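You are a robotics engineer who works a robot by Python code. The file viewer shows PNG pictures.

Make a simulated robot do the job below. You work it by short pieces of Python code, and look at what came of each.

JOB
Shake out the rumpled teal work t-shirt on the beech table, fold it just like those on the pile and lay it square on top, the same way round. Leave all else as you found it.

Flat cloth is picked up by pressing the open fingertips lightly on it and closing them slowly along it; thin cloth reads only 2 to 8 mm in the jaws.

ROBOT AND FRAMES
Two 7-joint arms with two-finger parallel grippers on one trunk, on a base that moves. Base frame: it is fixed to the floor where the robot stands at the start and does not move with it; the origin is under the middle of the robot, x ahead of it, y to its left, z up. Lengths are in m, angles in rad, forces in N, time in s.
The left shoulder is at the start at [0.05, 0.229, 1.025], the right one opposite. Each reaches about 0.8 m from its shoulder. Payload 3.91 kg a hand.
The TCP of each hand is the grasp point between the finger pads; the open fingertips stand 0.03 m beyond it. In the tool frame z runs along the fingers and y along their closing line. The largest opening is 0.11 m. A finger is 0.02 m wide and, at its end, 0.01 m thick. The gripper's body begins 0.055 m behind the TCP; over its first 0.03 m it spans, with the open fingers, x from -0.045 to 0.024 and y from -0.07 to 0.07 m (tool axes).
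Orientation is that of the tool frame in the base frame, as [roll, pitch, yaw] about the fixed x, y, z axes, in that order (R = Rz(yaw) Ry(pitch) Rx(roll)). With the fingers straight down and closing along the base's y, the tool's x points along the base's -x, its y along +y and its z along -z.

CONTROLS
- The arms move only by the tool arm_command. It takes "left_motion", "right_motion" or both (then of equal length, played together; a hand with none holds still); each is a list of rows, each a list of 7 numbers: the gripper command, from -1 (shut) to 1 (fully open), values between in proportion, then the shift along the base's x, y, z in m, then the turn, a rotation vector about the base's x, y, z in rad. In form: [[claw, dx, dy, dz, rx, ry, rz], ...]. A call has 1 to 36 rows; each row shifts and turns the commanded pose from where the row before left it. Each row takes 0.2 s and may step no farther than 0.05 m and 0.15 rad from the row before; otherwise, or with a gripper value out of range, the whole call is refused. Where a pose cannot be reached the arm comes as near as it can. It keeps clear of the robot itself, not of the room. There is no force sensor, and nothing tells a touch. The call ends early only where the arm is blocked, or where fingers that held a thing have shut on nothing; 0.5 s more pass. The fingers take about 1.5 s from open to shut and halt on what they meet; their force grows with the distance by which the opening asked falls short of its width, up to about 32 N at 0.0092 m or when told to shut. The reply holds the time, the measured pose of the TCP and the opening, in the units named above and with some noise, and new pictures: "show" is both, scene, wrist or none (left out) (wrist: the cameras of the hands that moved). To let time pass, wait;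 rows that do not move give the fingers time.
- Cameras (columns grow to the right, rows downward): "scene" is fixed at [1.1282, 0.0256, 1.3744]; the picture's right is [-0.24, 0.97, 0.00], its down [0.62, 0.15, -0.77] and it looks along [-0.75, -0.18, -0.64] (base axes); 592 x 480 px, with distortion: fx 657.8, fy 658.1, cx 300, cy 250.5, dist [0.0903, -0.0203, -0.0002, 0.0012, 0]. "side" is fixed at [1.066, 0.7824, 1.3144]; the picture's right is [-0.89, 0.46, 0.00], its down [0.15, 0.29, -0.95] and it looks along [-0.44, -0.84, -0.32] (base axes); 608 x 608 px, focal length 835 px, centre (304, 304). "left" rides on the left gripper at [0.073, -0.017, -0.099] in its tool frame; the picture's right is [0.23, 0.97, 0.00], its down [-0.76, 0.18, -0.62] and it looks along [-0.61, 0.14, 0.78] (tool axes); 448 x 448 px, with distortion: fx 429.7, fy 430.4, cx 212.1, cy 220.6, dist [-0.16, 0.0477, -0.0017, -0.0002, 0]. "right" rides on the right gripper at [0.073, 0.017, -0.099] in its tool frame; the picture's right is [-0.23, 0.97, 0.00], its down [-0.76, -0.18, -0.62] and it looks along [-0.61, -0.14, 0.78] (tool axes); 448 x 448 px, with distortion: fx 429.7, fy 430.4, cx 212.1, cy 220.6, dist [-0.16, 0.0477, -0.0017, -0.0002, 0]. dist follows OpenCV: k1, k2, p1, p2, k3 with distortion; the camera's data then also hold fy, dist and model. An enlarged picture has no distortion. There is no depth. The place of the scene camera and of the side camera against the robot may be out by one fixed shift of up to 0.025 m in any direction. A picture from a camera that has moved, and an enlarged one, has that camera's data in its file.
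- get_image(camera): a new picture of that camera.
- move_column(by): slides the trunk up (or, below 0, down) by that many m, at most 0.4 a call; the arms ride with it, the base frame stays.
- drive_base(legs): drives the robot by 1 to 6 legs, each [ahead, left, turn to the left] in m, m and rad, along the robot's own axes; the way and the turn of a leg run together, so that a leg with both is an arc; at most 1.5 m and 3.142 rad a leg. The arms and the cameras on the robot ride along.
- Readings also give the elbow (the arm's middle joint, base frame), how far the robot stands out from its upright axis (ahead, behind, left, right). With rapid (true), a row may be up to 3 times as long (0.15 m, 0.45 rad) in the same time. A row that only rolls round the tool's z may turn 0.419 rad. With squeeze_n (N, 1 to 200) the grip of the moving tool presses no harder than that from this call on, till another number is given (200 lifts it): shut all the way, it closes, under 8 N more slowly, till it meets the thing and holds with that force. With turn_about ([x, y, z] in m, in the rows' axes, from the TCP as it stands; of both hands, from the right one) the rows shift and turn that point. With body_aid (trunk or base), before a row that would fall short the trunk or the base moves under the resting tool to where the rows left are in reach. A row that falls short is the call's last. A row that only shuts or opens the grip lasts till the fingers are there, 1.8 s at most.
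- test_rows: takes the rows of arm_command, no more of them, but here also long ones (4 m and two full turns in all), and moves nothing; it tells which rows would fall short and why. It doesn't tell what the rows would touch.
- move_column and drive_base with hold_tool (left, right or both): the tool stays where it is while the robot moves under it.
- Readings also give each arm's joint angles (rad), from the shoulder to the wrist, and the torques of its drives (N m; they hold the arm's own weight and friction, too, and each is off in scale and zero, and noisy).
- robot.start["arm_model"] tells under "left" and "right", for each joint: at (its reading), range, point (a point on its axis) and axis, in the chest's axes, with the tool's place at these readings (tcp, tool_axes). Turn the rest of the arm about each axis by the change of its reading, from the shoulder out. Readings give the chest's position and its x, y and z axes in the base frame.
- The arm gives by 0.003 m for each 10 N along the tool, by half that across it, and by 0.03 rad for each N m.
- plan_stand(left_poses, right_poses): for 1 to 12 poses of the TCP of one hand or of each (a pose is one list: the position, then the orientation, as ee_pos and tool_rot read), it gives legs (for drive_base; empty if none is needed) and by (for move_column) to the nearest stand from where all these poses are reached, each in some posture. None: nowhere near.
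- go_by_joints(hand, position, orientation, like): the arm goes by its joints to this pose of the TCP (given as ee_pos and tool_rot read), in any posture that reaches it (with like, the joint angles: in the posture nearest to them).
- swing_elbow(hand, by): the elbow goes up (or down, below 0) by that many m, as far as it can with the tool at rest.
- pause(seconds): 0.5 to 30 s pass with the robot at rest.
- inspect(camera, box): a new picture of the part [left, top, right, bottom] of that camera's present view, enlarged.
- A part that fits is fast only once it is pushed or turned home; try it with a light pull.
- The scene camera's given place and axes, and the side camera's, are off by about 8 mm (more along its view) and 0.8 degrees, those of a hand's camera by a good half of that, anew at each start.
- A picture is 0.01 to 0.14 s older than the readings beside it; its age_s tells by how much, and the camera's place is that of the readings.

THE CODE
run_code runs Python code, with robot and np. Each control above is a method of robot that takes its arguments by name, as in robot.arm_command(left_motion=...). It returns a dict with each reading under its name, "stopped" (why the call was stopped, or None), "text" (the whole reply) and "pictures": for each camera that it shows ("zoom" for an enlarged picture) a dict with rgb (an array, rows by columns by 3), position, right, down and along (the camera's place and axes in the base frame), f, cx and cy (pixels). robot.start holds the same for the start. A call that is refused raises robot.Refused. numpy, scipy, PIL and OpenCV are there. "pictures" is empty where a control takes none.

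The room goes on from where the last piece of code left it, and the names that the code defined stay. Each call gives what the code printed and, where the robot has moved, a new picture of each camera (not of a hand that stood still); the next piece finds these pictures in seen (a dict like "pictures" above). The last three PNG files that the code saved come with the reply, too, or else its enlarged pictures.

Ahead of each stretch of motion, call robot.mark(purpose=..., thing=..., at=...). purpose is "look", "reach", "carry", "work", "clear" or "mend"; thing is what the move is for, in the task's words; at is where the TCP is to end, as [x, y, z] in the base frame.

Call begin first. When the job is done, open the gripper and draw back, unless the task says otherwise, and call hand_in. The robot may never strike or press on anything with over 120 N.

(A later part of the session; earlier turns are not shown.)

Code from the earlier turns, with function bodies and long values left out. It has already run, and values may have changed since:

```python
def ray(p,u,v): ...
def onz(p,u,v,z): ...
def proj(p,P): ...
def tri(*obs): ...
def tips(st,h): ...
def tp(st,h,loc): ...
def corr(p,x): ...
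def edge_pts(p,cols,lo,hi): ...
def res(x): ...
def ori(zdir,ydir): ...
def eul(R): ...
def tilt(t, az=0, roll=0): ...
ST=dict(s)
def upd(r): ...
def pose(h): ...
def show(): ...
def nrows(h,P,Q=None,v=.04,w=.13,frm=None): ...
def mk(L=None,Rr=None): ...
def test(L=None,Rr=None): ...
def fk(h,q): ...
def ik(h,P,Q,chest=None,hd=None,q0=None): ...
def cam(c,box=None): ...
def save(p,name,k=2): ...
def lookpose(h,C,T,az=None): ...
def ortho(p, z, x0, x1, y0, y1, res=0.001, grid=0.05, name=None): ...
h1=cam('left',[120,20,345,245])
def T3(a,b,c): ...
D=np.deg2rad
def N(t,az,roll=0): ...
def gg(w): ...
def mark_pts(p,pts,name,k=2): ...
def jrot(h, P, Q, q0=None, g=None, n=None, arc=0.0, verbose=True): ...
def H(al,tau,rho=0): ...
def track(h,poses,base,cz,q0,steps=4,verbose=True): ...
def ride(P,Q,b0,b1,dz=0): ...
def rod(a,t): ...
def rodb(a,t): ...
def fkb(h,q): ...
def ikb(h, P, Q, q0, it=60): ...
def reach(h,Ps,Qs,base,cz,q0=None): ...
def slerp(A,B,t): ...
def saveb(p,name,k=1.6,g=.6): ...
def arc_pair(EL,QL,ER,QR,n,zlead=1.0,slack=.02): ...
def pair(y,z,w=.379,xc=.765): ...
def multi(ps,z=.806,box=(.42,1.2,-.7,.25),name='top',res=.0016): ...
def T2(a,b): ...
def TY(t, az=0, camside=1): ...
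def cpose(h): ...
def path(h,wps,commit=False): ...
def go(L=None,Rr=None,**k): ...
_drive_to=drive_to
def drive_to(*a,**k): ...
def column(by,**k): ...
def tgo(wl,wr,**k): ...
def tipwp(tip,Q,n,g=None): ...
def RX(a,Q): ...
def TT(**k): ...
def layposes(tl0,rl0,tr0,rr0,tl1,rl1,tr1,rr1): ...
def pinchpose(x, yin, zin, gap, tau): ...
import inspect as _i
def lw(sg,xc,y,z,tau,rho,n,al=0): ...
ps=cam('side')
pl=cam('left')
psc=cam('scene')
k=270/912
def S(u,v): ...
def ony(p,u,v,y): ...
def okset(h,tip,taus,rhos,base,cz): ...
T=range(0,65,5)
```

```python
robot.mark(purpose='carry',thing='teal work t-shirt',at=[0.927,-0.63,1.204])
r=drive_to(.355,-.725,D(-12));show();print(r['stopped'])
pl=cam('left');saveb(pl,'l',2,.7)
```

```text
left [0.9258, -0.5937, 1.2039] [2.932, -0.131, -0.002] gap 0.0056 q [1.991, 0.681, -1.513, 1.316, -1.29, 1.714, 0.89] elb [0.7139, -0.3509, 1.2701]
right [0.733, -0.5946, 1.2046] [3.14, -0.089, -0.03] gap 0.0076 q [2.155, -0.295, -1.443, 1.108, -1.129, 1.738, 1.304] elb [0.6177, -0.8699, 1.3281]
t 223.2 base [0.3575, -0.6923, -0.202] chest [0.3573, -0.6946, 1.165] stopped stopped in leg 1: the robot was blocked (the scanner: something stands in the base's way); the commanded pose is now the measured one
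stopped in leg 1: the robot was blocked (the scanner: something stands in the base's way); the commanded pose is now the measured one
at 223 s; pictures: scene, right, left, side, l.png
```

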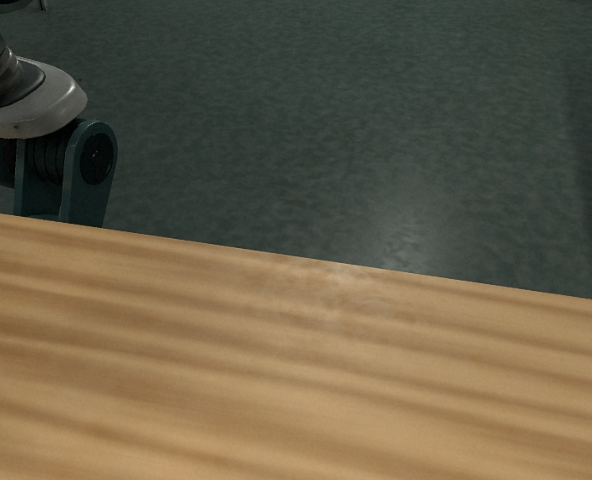

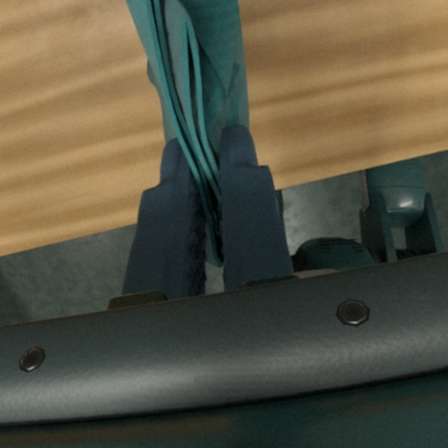

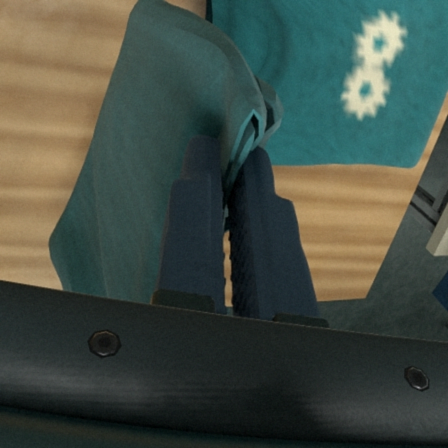

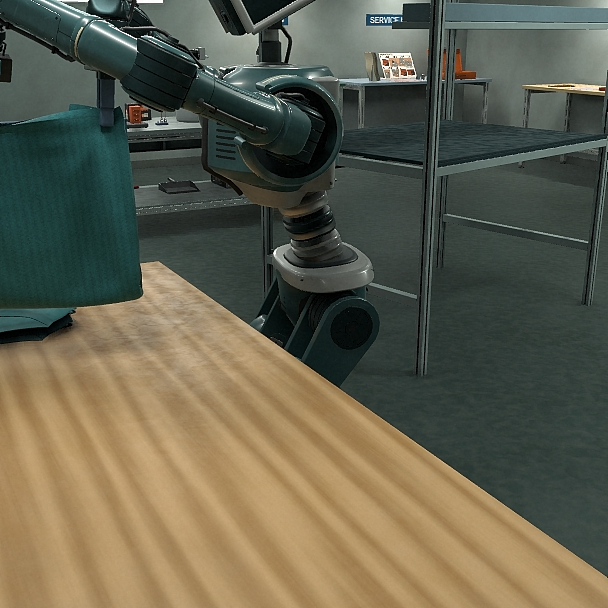

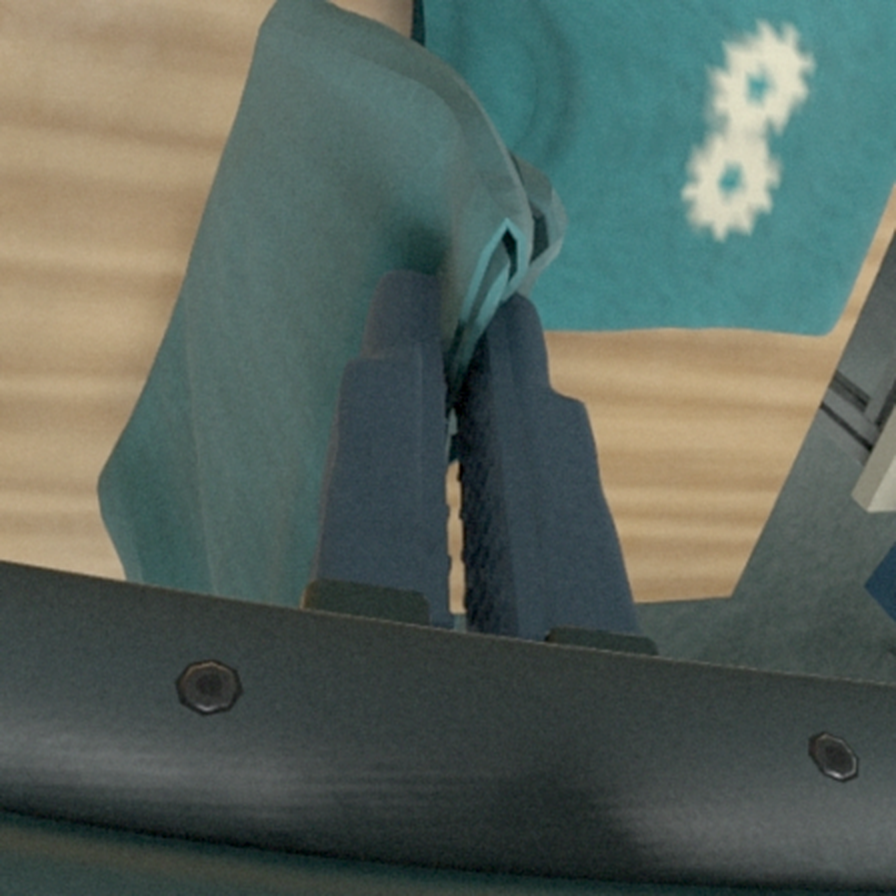

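```python
B=tuple(ST['robot x, y, heading'])
for n,uv,z in (('near fold corner',(834,334),.825),('near edge',(700,328),.825),('near edge2',(560,330),.825),('fold end',(893,185),.825),('gear1',(730,180),.835),('gear2',(758,85),.835),('neck',(424,20),.832),('table corner',(733,597),.80)):
    print(n,onz(pl,uv[0]/2,uv[1]/2,z).round(4))
for y in (-.95,-.98,-1.0,-1.02):
  for z in (1.135,):
    s=okset('left',(1.015,y,z),range(20,75,5),(10,15,20,25,30),B,1.165)
    print(y,z,{r:min([t for t,rr in s if rr==r]) for r in (10,15,20,25,30) if any(rr==r for t,rr in s)})
s=okset('right',(.805,-.75,.86),range(0,65,5),(0,5,10,15),B,1.165);print({r:max([t for t,rr in s if rr==r]) for r in (0,5,10,15) if any(rr==r for t,rr in s)})
multi([pl,h1],z=.83,box=(.7,1.15,-1.1,-.6),name='top',res=.001)
```

```text
near fold corner [ 0.7974 -1.0407  0.825 ]
near edge [ 0.7898 -0.9196  0.825 ]
near edge2 [ 0.7777 -0.8123  0.825 ]
fold end [ 0.9143 -1.0355  0.825 ]
gear1 [ 0.8967 -0.894   0.835 ]
gear2 [ 0.9564 -0.8907  0.835 ]
neck [ 0.9515 -0.6795  0.832 ]
table corner [ 0.5072 -1.0935  0.8   ]
-0.95 1.135 {10: 50, 15: 45, 20: 40, 25: 35, 30: 30}
-0.98 1.135 {10: 60, 15: 55, 20: 50, 25: 45, 30: 40}
-1.0 1.135 {10: 70, 15: 60, 20: 55, 25: 50, 30: 45}
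-1.02 1.135 {15: 70, 20: 60, 25: 55, 30: 50}
{0: 40, 5: 40, 10: 45, 15: 45}
at 223 s; pictures: top.png
```

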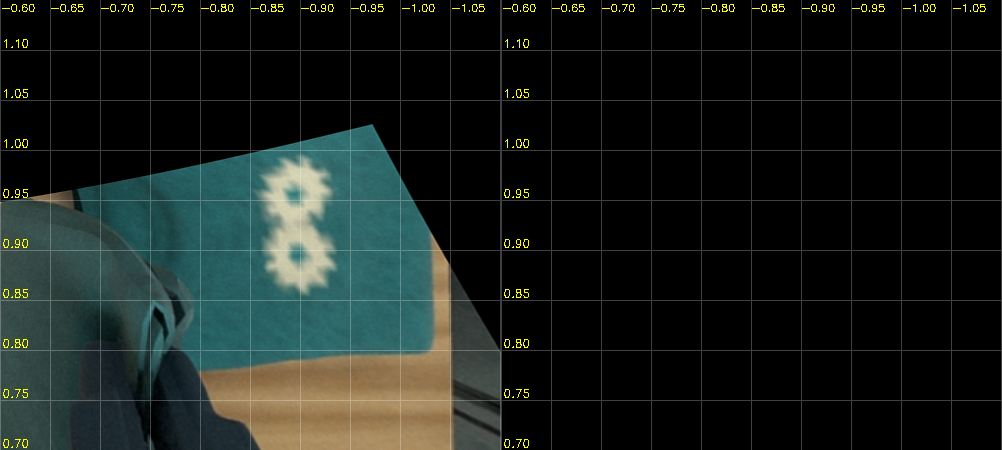

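```python
def LW(xc,y,z,tl,rl,tr,rr,n,al=3.4,half=.0975,dz=0):
    a=np.array([np.cos(D(al)),np.sin(D(al)),0]);c=np.array([xc,y,z])
    return tipwp(c+a*half+[0,0,dz],H(3.4,tl,rl),n,-1),tipwp(c-a*half-[0,0,dz],H(3.4,tr,rr),n,-1)
W=[LW(.905,-.69,1.178,20,17,18,5,6)]
robot.mark(purpose='carry',thing='teal work t-shirt',at=W[-1][0][0].round(3).tolist())
tgo([w[0] for w in W],[w[1] for w in W])
pl2=cam('left');saveb(pl2,'l',2,.7)
multi([pl2,pl],z=.83,box=(.7,1.15,-1.1,-.6),name='top',res=.001)
```

```text
TEST every row is in reach
left [0.9926, -0.6751, 1.2053] [2.781, -0.277, 0.159] gap 0.0056 q [1.941, 0.463, -1.513, 1.082, -1.408, 1.47, 0.97] elb [0.7369, -0.416, 1.27]
right [0.8041, -0.687, 1.2067] [2.829, -0.084, 0.089] gap 0.0073 q [2.217, -0.286, -1.721, 0.925, -1.145, 1.881, 0.871] elb [0.611, -0.8721, 1.339]
t 224.9 base [0.3575, -0.6923, -0.202] chest [0.3573, -0.6946, 1.165] stopped None
at 226 s; pictures: scene, right, left, side, l.png, top.png
```

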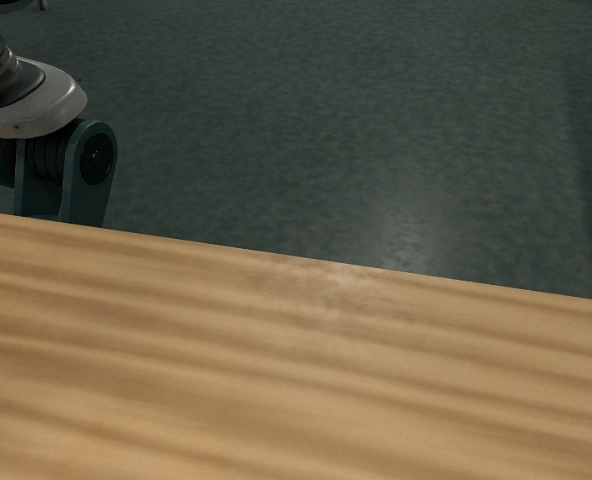

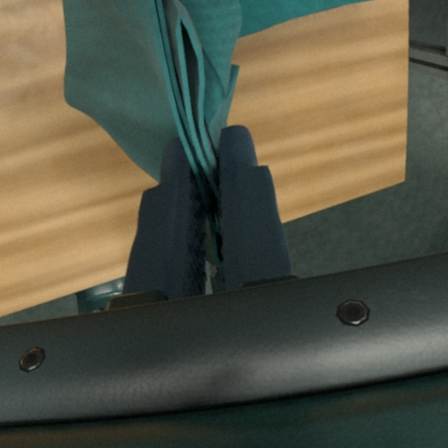

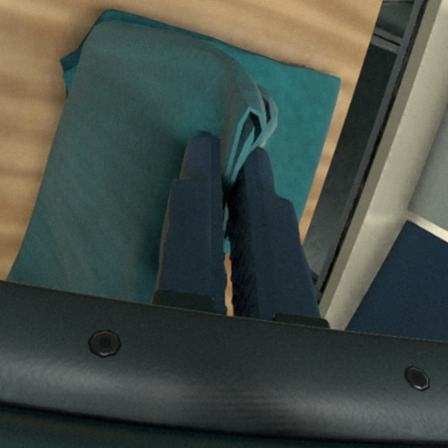

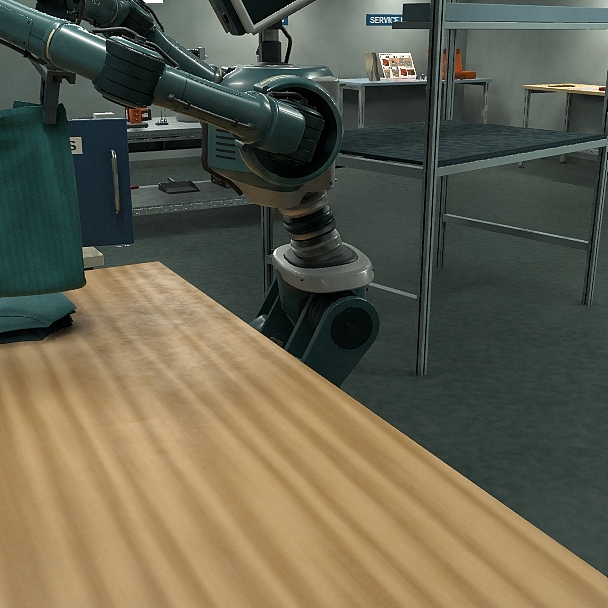

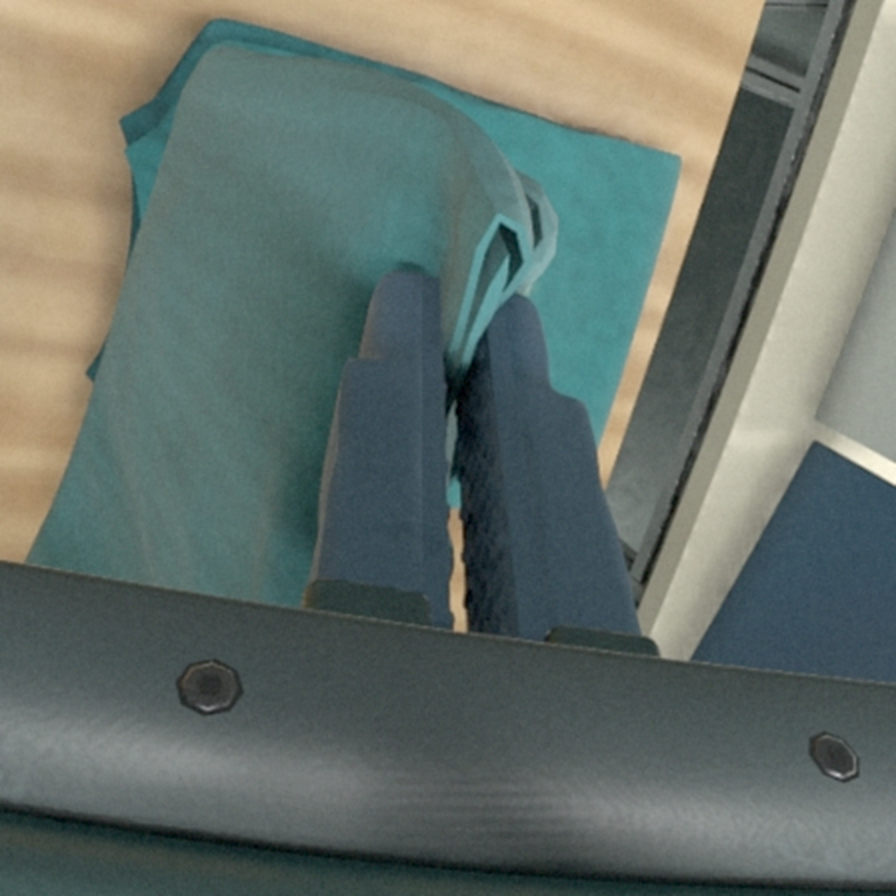

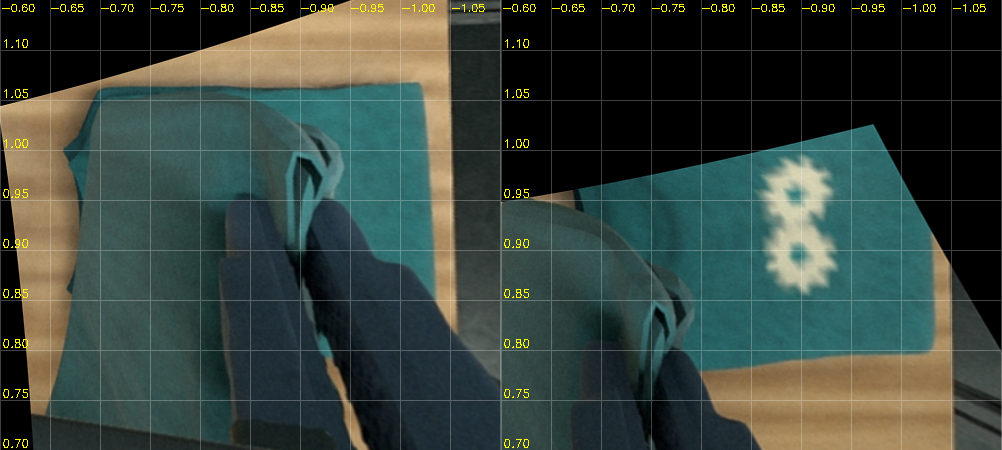

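```python
ps=cam('side');pr=cam('right');pl3=cam('left')
saveb(pr,'r',2,.7);saveb(pl3,'l',2,.7);z=cam('side',[0,200,160,360]);saveb(z,'s',1.5,.7)
print('near bottom',tri((ps,84,285),(pr,65,100)))
print('far bottom',onz(pl3,205/2,50/2,.90))
for n,uv,z_ in (('far fold',(680,157),.83),('far sh',(215,20),.815),('far necktip',(124,150),.832),('near necktip low',(87,375),.81)):
    print(n,onz(pl2,uv[0]/2,uv[1]/2,z_).round(4))
```

```text
near bottom (array([ 0.7824, -0.6289,  0.9024]), [0.0002, 0.0002])
far bottom [ 1.0423 -0.6868  0.9   ]
far fold [ 1.0672 -1.0192  0.83  ]
far sh [ 1.0613 -0.7032  0.815 ]
far necktip [ 0.9857 -0.6678  0.832 ]
near necktip low [ 0.8525 -0.6698  0.81  ]
at 227 s; pictures: r.png, l.png, s.png
```

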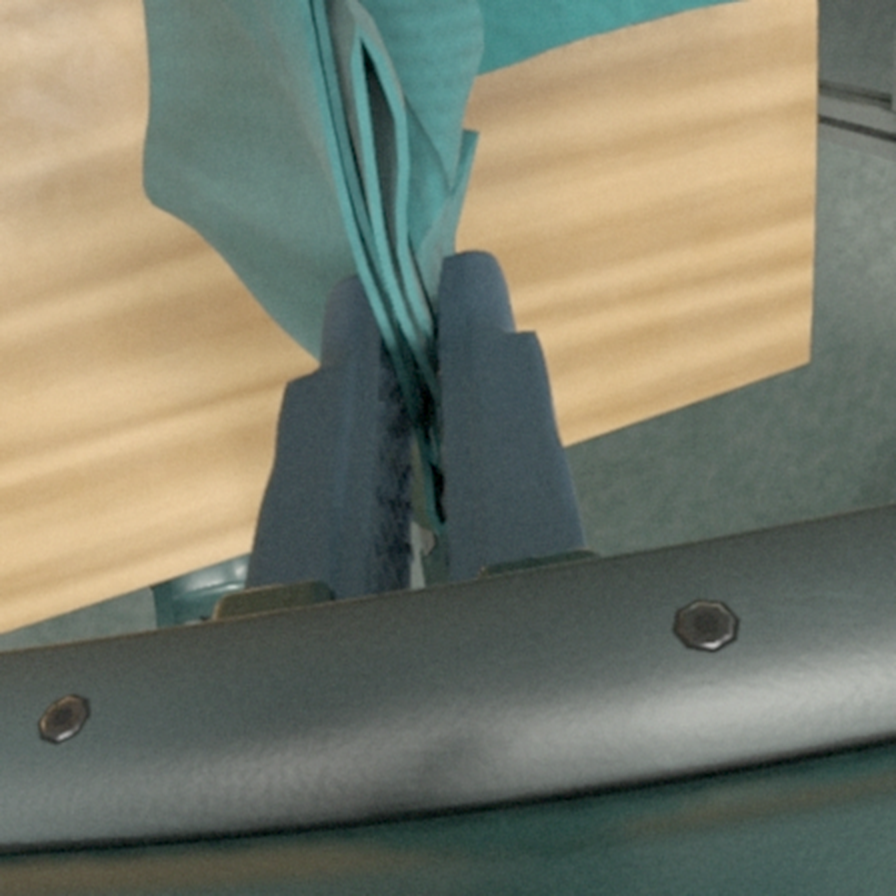

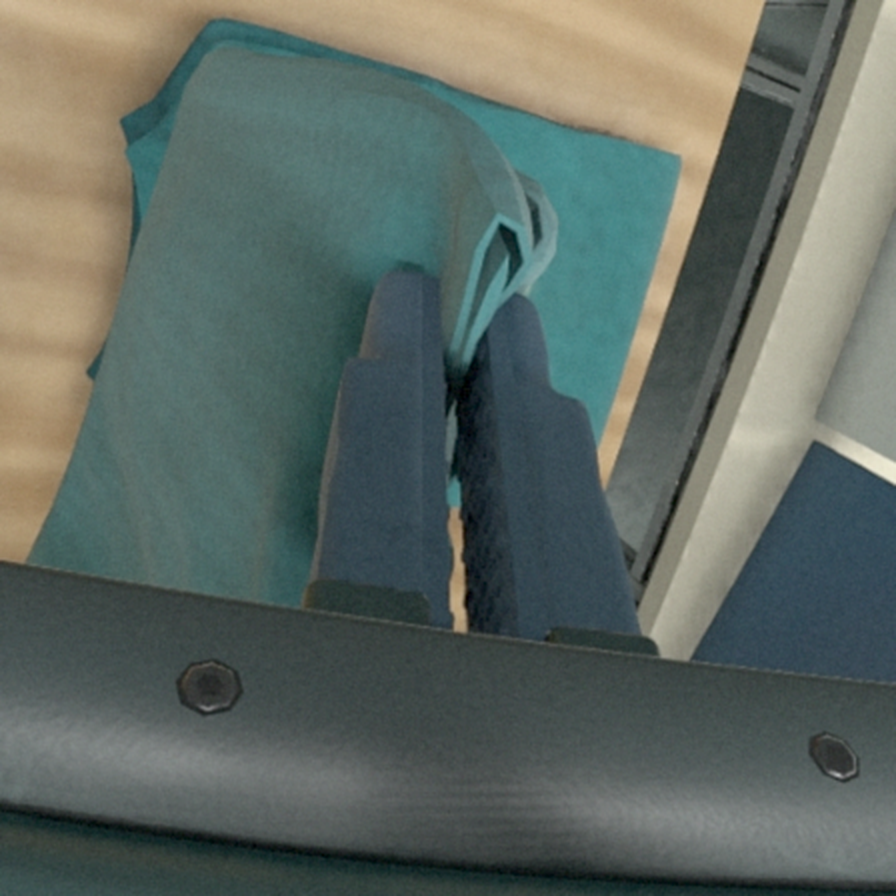

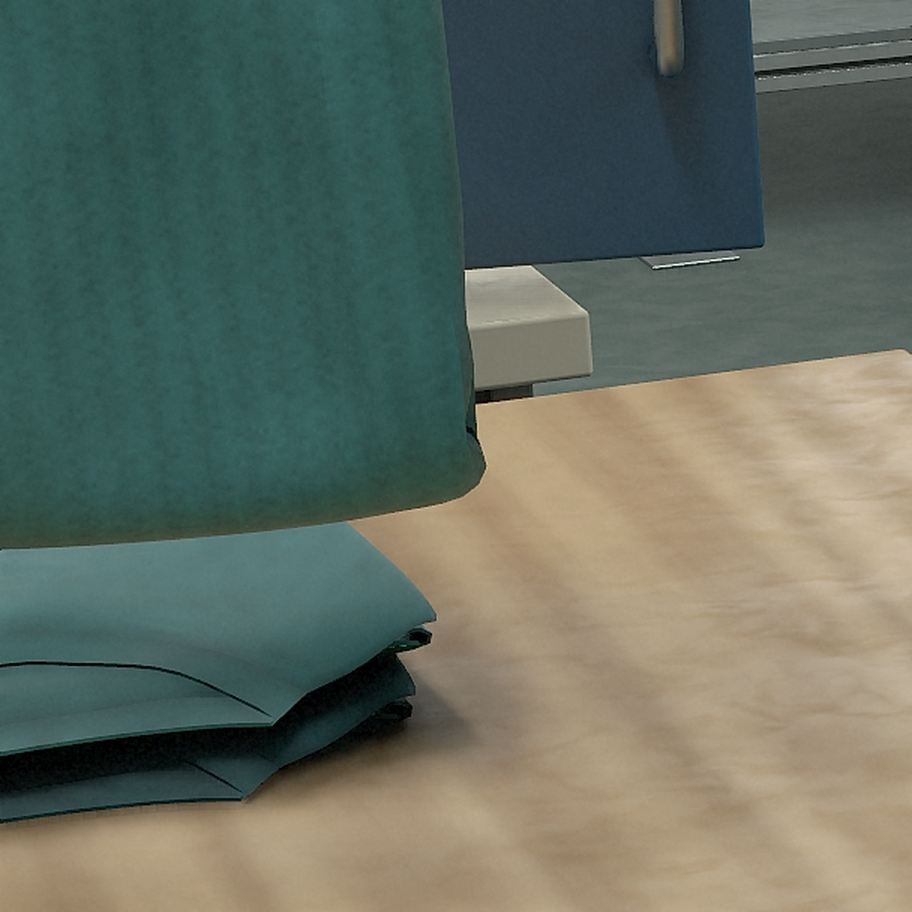

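```python
for zz in (.78,.8,.82,.84): print(zz,onz(pl3,817/2,440/2,zz).round(3),onz(pl3,693/2,658/2,zz).round(3),onz(pl,868/2,583/2,zz).round(3), 'side-table edge',onz(pl3,858/2,10/2,zz).round(3),onz(pl3,640/2,630/2,zz).round(3))
k=160/912
print('door corner',tri((ps,763*k,200+247*k),(pl,866/2,583/2)))
print('side table corner',tri((ps,590*k,200+316*k),(pl,853/2,497/2)),tri((ps,533*k,200+267*k),(pl,873/2,512/2)))
for y in (-1.2,-1.3,-1.4): print(ony(ps,133,245,y).round(3),ony(ps,128,118,y).round(3))
```

```text
0.78 [ 0.865 -1.35   0.78 ] [ 0.604 -1.311  0.78 ] [ 0.5   -1.293  0.78 ] side-table edge [ 1.228 -1.19   0.78 ] [ 0.644 -1.215  0.78 ]
0.8 [ 0.871 -1.323  0.8  ] [ 0.62  -1.285  0.8  ] [ 0.519 -1.265  0.8  ] side-table edge [ 1.221 -1.168  0.8  ] [ 0.658 -1.193  0.8  ]
0.82 [ 0.878 -1.295  0.82 ] [ 0.636 -1.258  0.82 ] [ 0.537 -1.237  0.82 ] side-table edge [ 1.213 -1.146  0.82 ] [ 0.673 -1.17   0.82 ]
0.84 [ 0.884 -1.267  0.84 ] [ 0.652 -1.232  0.84 ] [ 0.555 -1.209  0.84 ] side-table edge [ 1.206 -1.125  0.84 ] [ 0.688 -1.148  0.84 ]
door corner (array([ 0.524 , -1.2546,  0.8047]), [0.0008, 0.0008])
side table corner (array([ 0.6239, -1.18  ,  0.8   ]), [0.0039, 0.0039]) (array([ 0.6408, -1.1697,  0.8316]), [0.0051, 0.0051])
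[ 0.541 -1.2    0.814] [ 0.533 -1.2    1.122]
[ 0.515 -1.3    0.788] [ 0.507 -1.3    1.112]
[ 0.489 -1.4    0.762] [ 0.48  -1.4    1.101]
at 227 s; pictures: none, as the robot has not moved
```

```python
def LW(xc,y,z,tl,rl,tr,rr,n,al=3.4,half=.0975,dz=0,g=-1):
    a=np.array([np.cos(D(al)),np.sin(D(al)),0]);c=np.array([xc,y,z])
    return tipwp(c+a*half+[0,0,dz],H(al,tl,rl),n,g),tipwp(c-a*half-[0,0,dz],H(al,tr,rr),n,g)
W=[LW(.913,-.86,1.175,36,15,16,4,7,al=9),LW(.919,-.99,1.168,51,13,14,3,6,al=14),LW(.920,-1.028,1.16,56,12,14,3,4,al=15.5)]
L2=[LW(.920,-1.025,1.137,55,12,16,3,2,al=15),LW(.921,-.985,1.108,53,10,20,3,3,al=11),LW(.921,-.91,1.048,50,8,26,3,5,al=7),LW(.921,-.815,.955,47,4,34,3,6,al=4),LW(.921,-.765,.89,45,2,38,3,4,al=3.2),LW(.921,-.742,.858,45,0,40,3,4,al=3.2,dz=.003)]
t=test([w[0] for w in W],[w[1] for w in W])
A=W+L2
for i,h in enumerate(('left','right')):
    q,e,d,el=reach(h,[w[i][0] for w in A],[w[i][1] for w in A],B,1.165,np.array(ST[h+'_joint angles']));print(h,e.round(4),d.round(3));print(q.round(2));print(el.round(2))
```

```text
TEST every row is in reach
left [0. 0. 0. 0. 0. 0. 0. 0. 0.] [0.194 0.156 0.139 0.144 0.166 0.199 0.219 0.22  0.216]
[[ 1.86  0.15 -1.46  0.84 -1.41  1.2   1.17]
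 [ 1.78 -0.14 -1.41  0.55 -1.44  0.91  1.23]
 [ 1.74 -0.25 -1.38  0.41 -1.44  0.81  1.19]
 [ 1.7  -0.23 -1.4   0.46 -1.45  0.79  1.2 ]
 [ 1.64 -0.1  -1.37  0.58 -1.38  0.84  1.06]
 [ 1.54  0.13 -1.38  0.81 -1.33  0.88  0.94]
 [ 1.38  0.32 -1.36  0.88 -1.22  0.95  0.65]
 [ 1.28  0.37 -1.36  0.81 -1.16  0.99  0.45]
 [ 1.24  0.36 -1.35  0.71 -1.1   1.03  0.32]]
[[ 0.75 -0.51  1.26]
 [ 0.73 -0.6   1.23]
 [ 0.72 -0.63  1.22]
 [ 0.72 -0.62  1.21]
 [ 0.74 -0.59  1.19]
 [ 0.76 -0.52  1.16]
 [ 0.76 -0.46  1.11]
 [ 0.75 -0.44  1.08]
 [ 0.75 -0.45  1.07]]
right [0.     0.     0.     0.     0.     0.     0.     0.     0.0013] [0.2   0.237 0.245 0.246 0.232 0.2   0.157 0.129 0.118]
[[ 2.2   0.26 -1.76  1.37 -1.23  1.81  0.67]
 [ 2.18  0.57 -1.81  1.4  -1.34  1.79  0.31]
 [ 2.17  0.65 -1.83  1.39 -1.38  1.77  0.2 ]
 [ 2.15  0.65 -1.86  1.47 -1.41  1.73  0.26]
 [ 2.14  0.55 -1.91  1.55 -1.42  1.69  0.5 ]
 [ 2.07  0.29 -1.98  1.58 -1.43  1.64  0.81]
 [ 1.92 -0.12 -2.1   1.37 -1.42  1.61  1.06]
 [ 1.71 -0.34 -2.16  1.1  -1.49  1.65  1.09]
 [ 1.3  -0.34 -1.72  0.93 -2.15  1.95  0.99]]
[[ 0.59 -1.04  1.34]
 [ 0.55 -1.12  1.32]
 [ 0.54 -1.14  1.31]
 [ 0.54 -1.14  1.3 ]
 [ 0.56 -1.12  1.31]
 [ 0.61 -1.05  1.3 ]
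 [ 0.66 -0.93  1.26]
 [ 0.66 -0.87  1.19]
 [ 0.65 -0.86  1.09]]
at 227 s; pictures: scene, side
```

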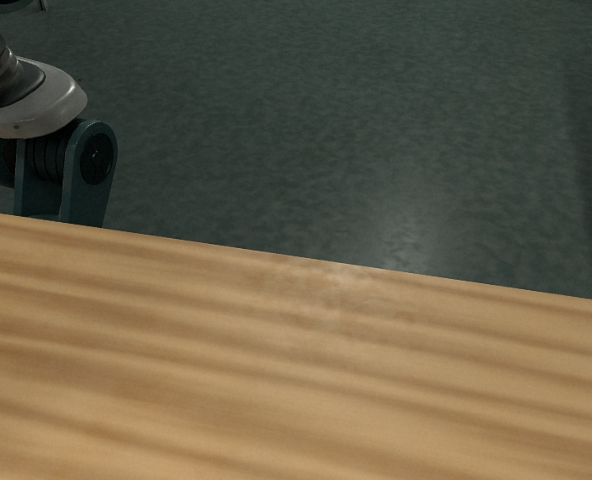

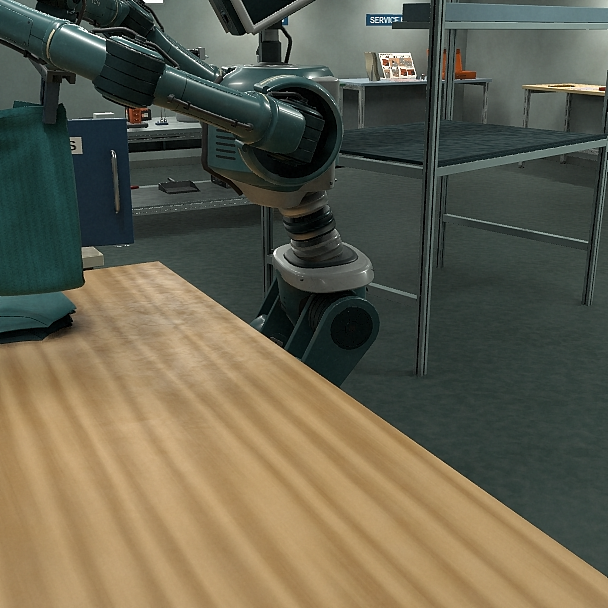

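```python
W=[LW(.913,-.86,1.175,36,15,16,5,7,al=9),LW(.919,-.99,1.168,51,13,14,5,6,al=14),LW(.920,-1.028,1.16,56,12,14,5,4,al=15.5)]
robot.mark(purpose='carry',thing='teal work t-shirt',at=W[-1][0][0].round(3).tolist())
tgo([w[0] for w in W],[w[1] for w in W])
pr=cam('right');saveb(pr,'r',2,.7);z=cam('side',[0,190,160,350]);saveb(z,'s',1.5,.7)
```

```text
TEST every row is in reach
left [1.0018, -0.9804, 1.1763] [2.157, -0.117, 0.445] gap 0.0056 q [1.742, -0.243, -1.382, 0.419, -1.435, 0.812, 1.194] elb [0.718, -0.63, 1.219]
right [0.822, -1.0484, 1.1884] [2.899, -0.084, 0.288] gap 0.0073 q [2.213, 0.656, -1.888, 1.426, -1.349, 1.707, 0.209] elb [0.531, -1.1419, 1.314]
t 230.8 base [0.3575, -0.6923, -0.202] chest [0.3573, -0.6947, 1.165] stopped None
at 232 s; pictures: scene, right, left, side, r.png, s.png
```

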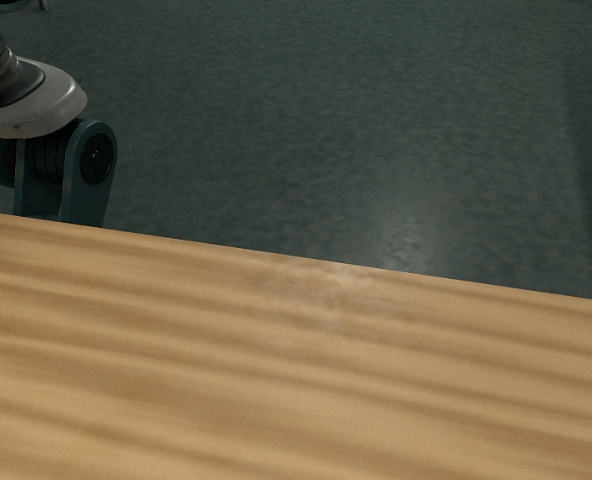

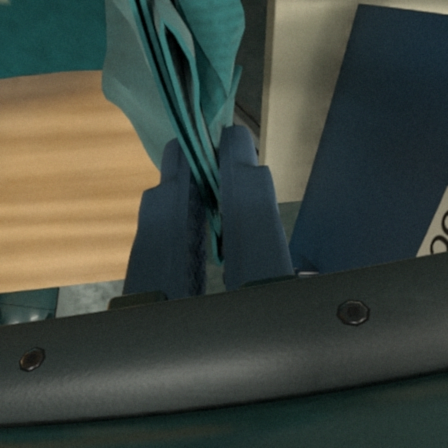

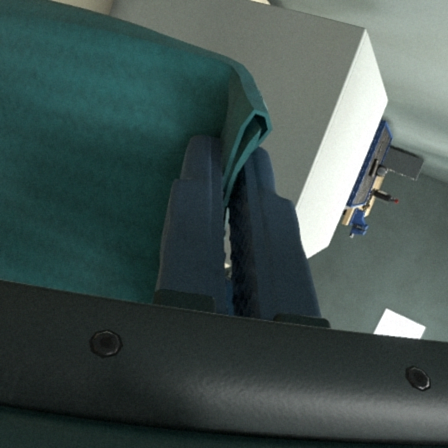

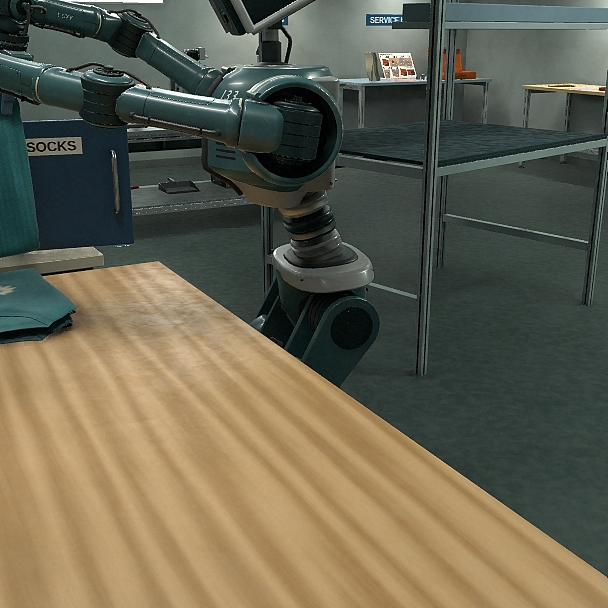

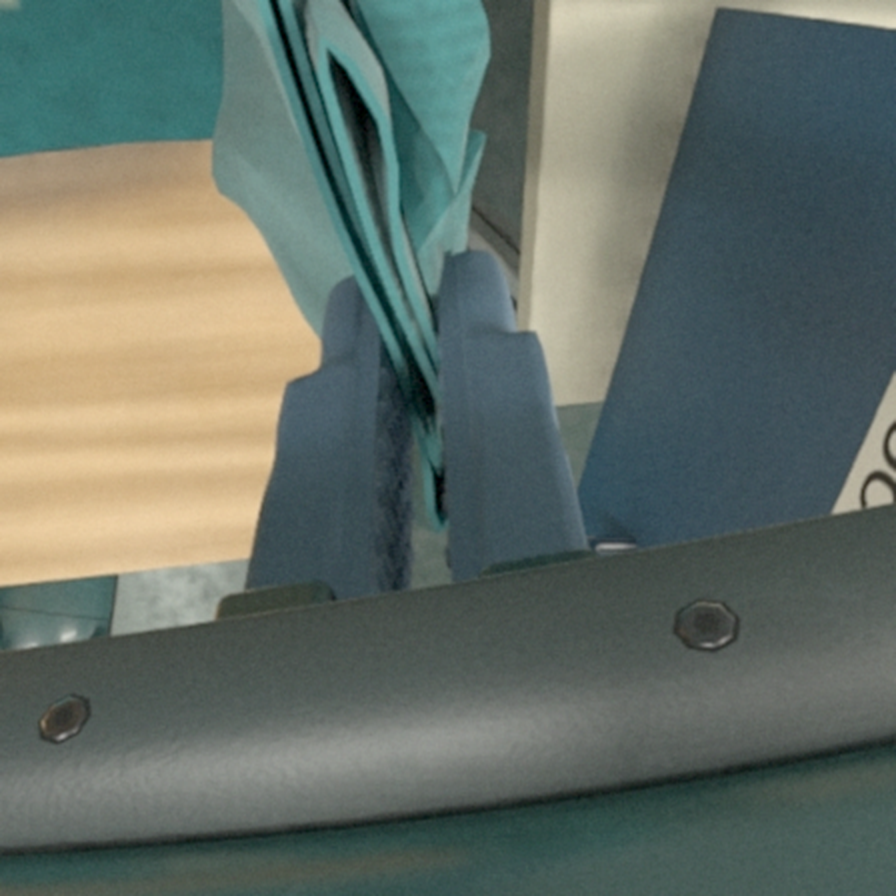

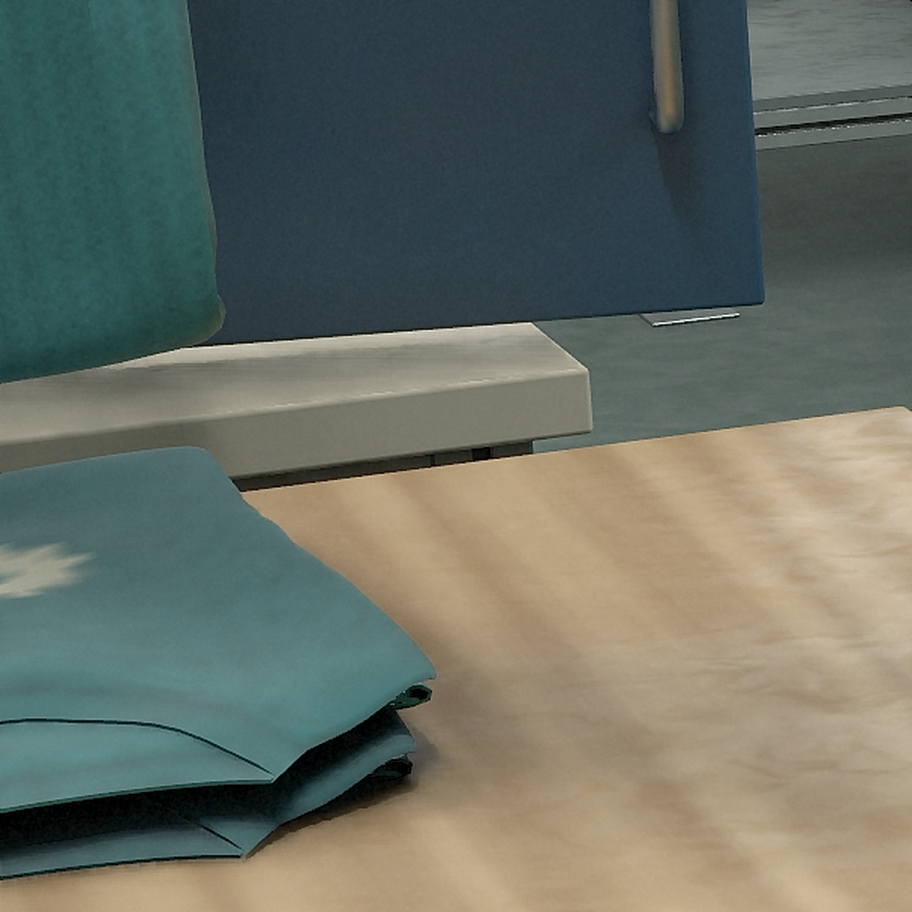

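```python
print('near bottom',tri((z,224/1.5,318/1.5),(pr,217/2,188/2)))
print('pile corner',onz(z,205/1.5,450/1.5,.83))
for uv in ((100,365),(0,383)): print(ony(z,uv[0]/1.5,uv[1]/1.5,-1.02))
pl4=cam('left');saveb(pl4,'l',2,.6);saveb(cam('left',[170,40,330,240]),'l2',1.6,.55)
```

```text
near bottom (array([ 0.7887, -1.0164,  0.8846]), [0.0035, 0.0035])
pile corner [ 0.8019 -1.0308  0.83  ]
[ 0.8377 -1.02    0.8703]
[ 0.8734 -1.02    0.8677]
at 233 s; pictures: l.png, l2.png
```

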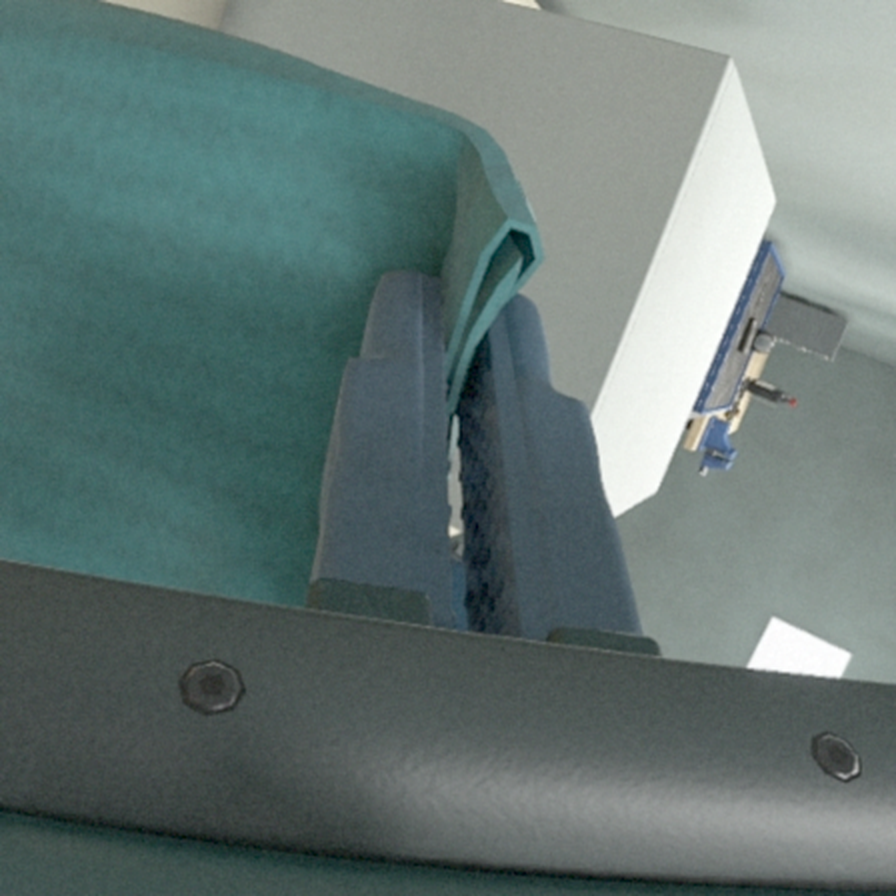

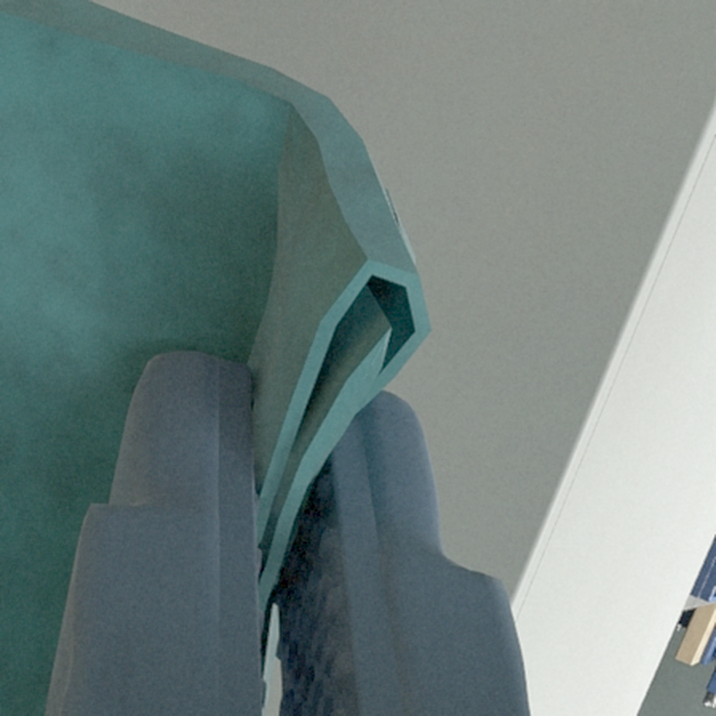

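```python
W=[LW(.928,-1.025,1.128,56,13,16,5,3,al=15),LW(.928,-.985,1.10,53,10,20,4,3,al=11),LW(.926,-.905,1.04,48,8,24,4,6,al=7)]
robot.mark(purpose='carry',thing='teal work t-shirt',at=[1.018,-.714,.882])
tgo([w[0] for w in W],[w[1] for w in W])
pr=cam('right');saveb(pr,'r',2,.7);z=cam('side',[0,160,190,350]);saveb(z,'s',1.5,.7);pl4=cam('left');saveb(pl4,'l',2,.6)
```

```text
TEST every row is in reach
left [1.0153, -0.8719, 1.0595] [2.297, -0.096, 0.229] gap 0.0056 q [1.525, 0.12, -1.361, 0.784, -1.363, 0.913, 0.923] elb [0.759, -0.5248, 1.1549]
right [0.8254, -0.905, 1.0673] [2.721, -0.063, 0.146] gap 0.0073 q [2.054, 0.293, -1.976, 1.567, -1.435, 1.606, 0.822] elb [0.6111, -1.0542, 1.2982]
t 236.1 base [0.3575, -0.6923, -0.202] chest [0.3571, -0.6948, 1.165] stopped None
at 237 s; pictures: scene, right, left, side, r.png, s.png, l.png
```

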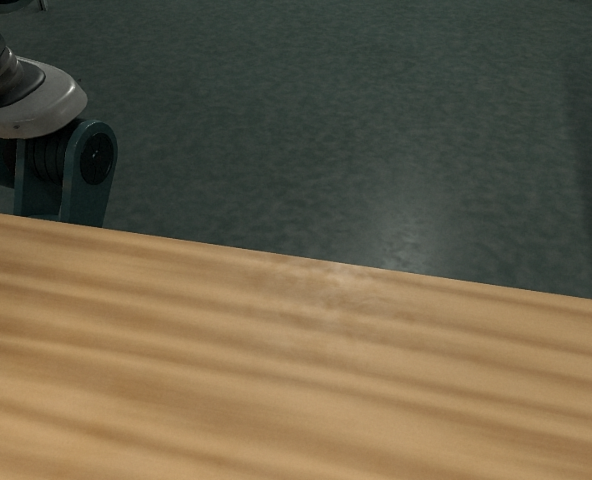

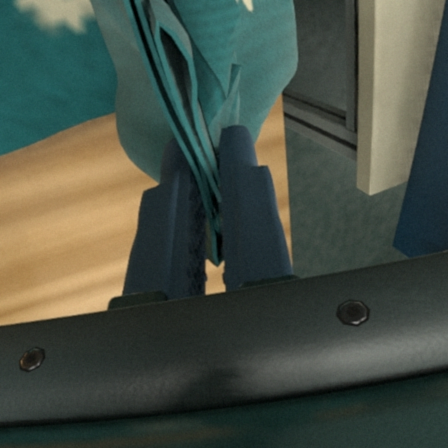

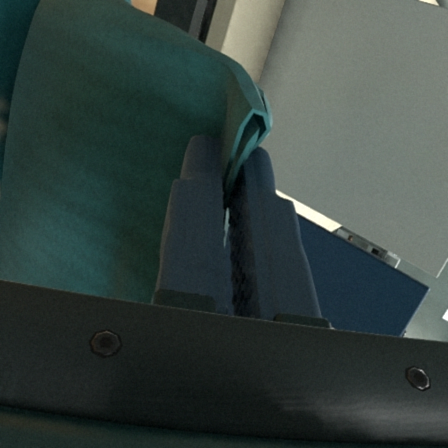

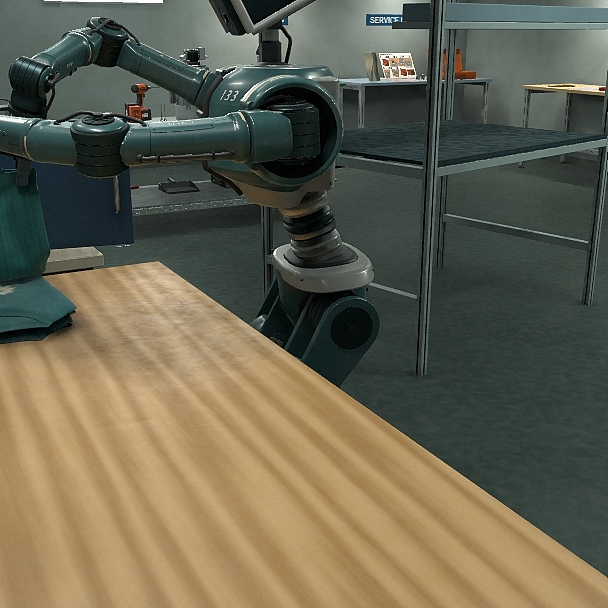

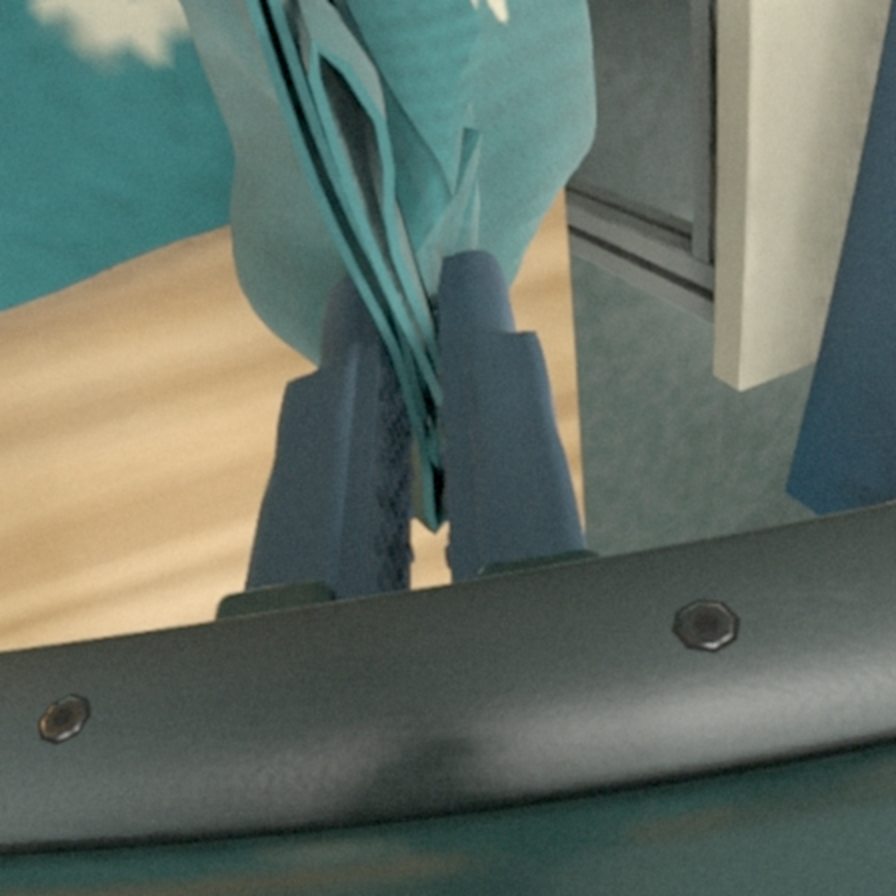

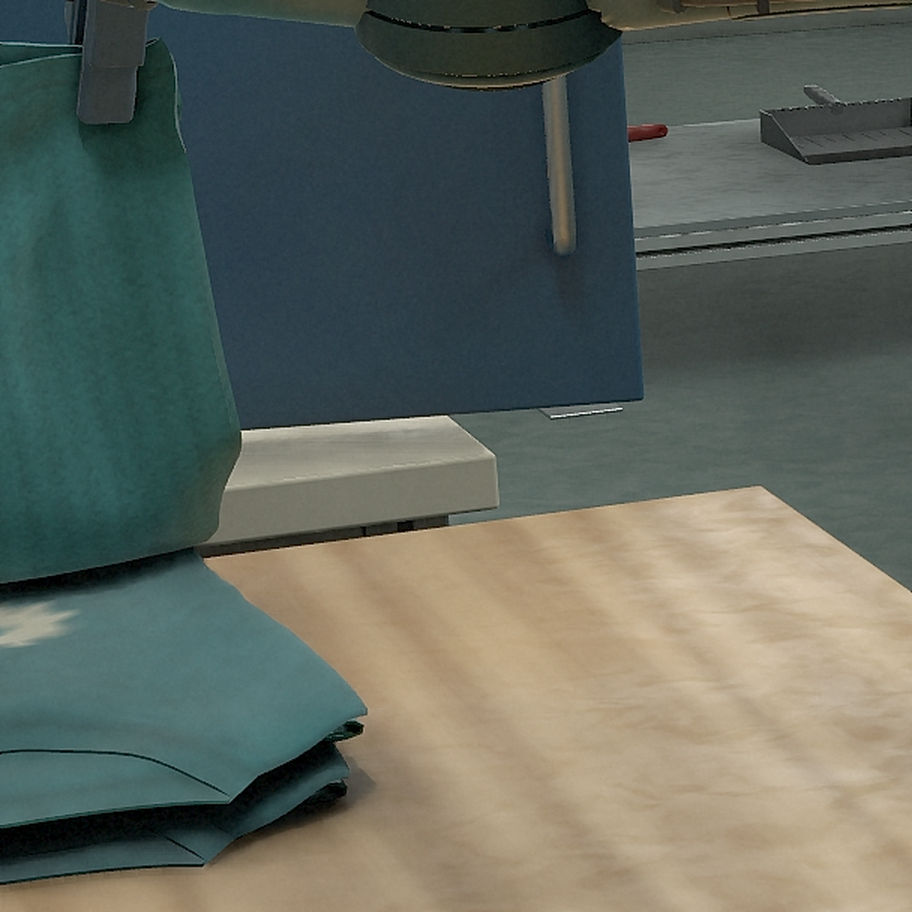

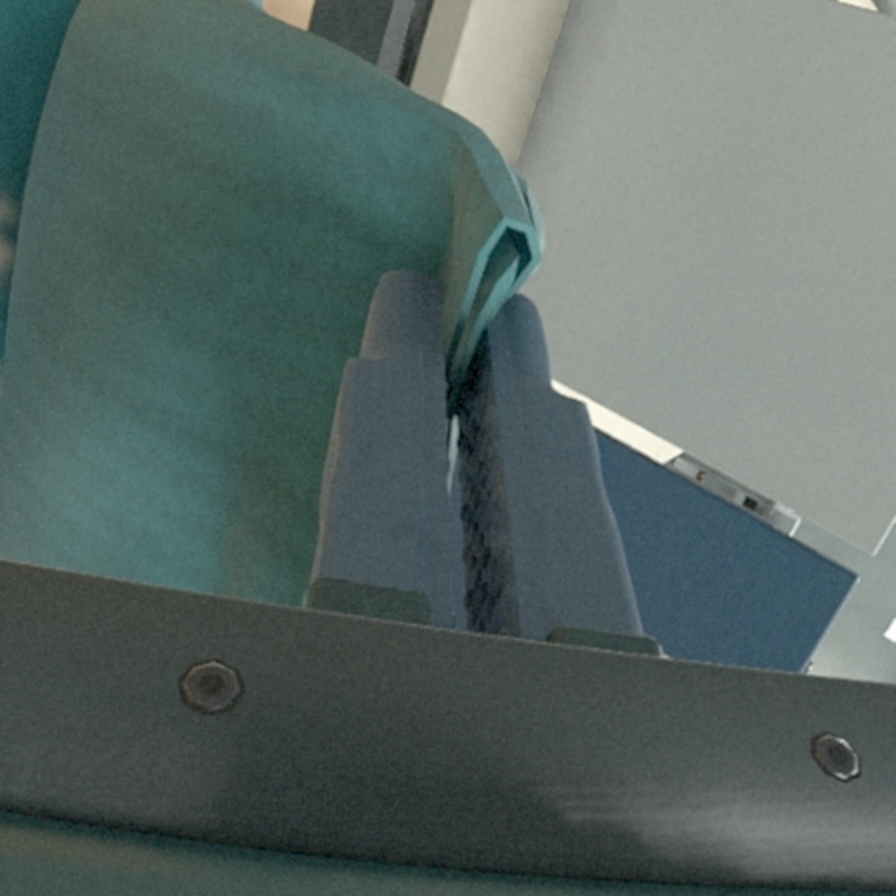

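```python
for uv in ((595,135),(585,10),(520,260)): print(onz(pr,uv[0]/2,uv[1]/2,.85).round(3))
print('pile near edge',onz(pr,228/2,228/2,.825).round(3),'table end',onz(pr,568/2,200/2,.80).round(3))
W=[LW(.923,-.815,.955,47,4,32,3,6,al=4),LW(.921,-.765,.89,45,2,36,3,4,al=3.2),LW(.921,-.744,.859,45,1,37,3,4,al=3.2,dz=.003)]
t=test([w[0] for w in W],[w[1] for w in W])
```

```text
[ 0.804 -1.071  0.85 ]
[ 0.855 -1.069  0.85 ]
[ 0.757 -1.031  0.85 ]
pile near edge [ 0.793 -0.915  0.825] table end [ 0.761 -1.086  0.8  ]
TEST every row is in reach
at 237 s; pictures: scene, side
```

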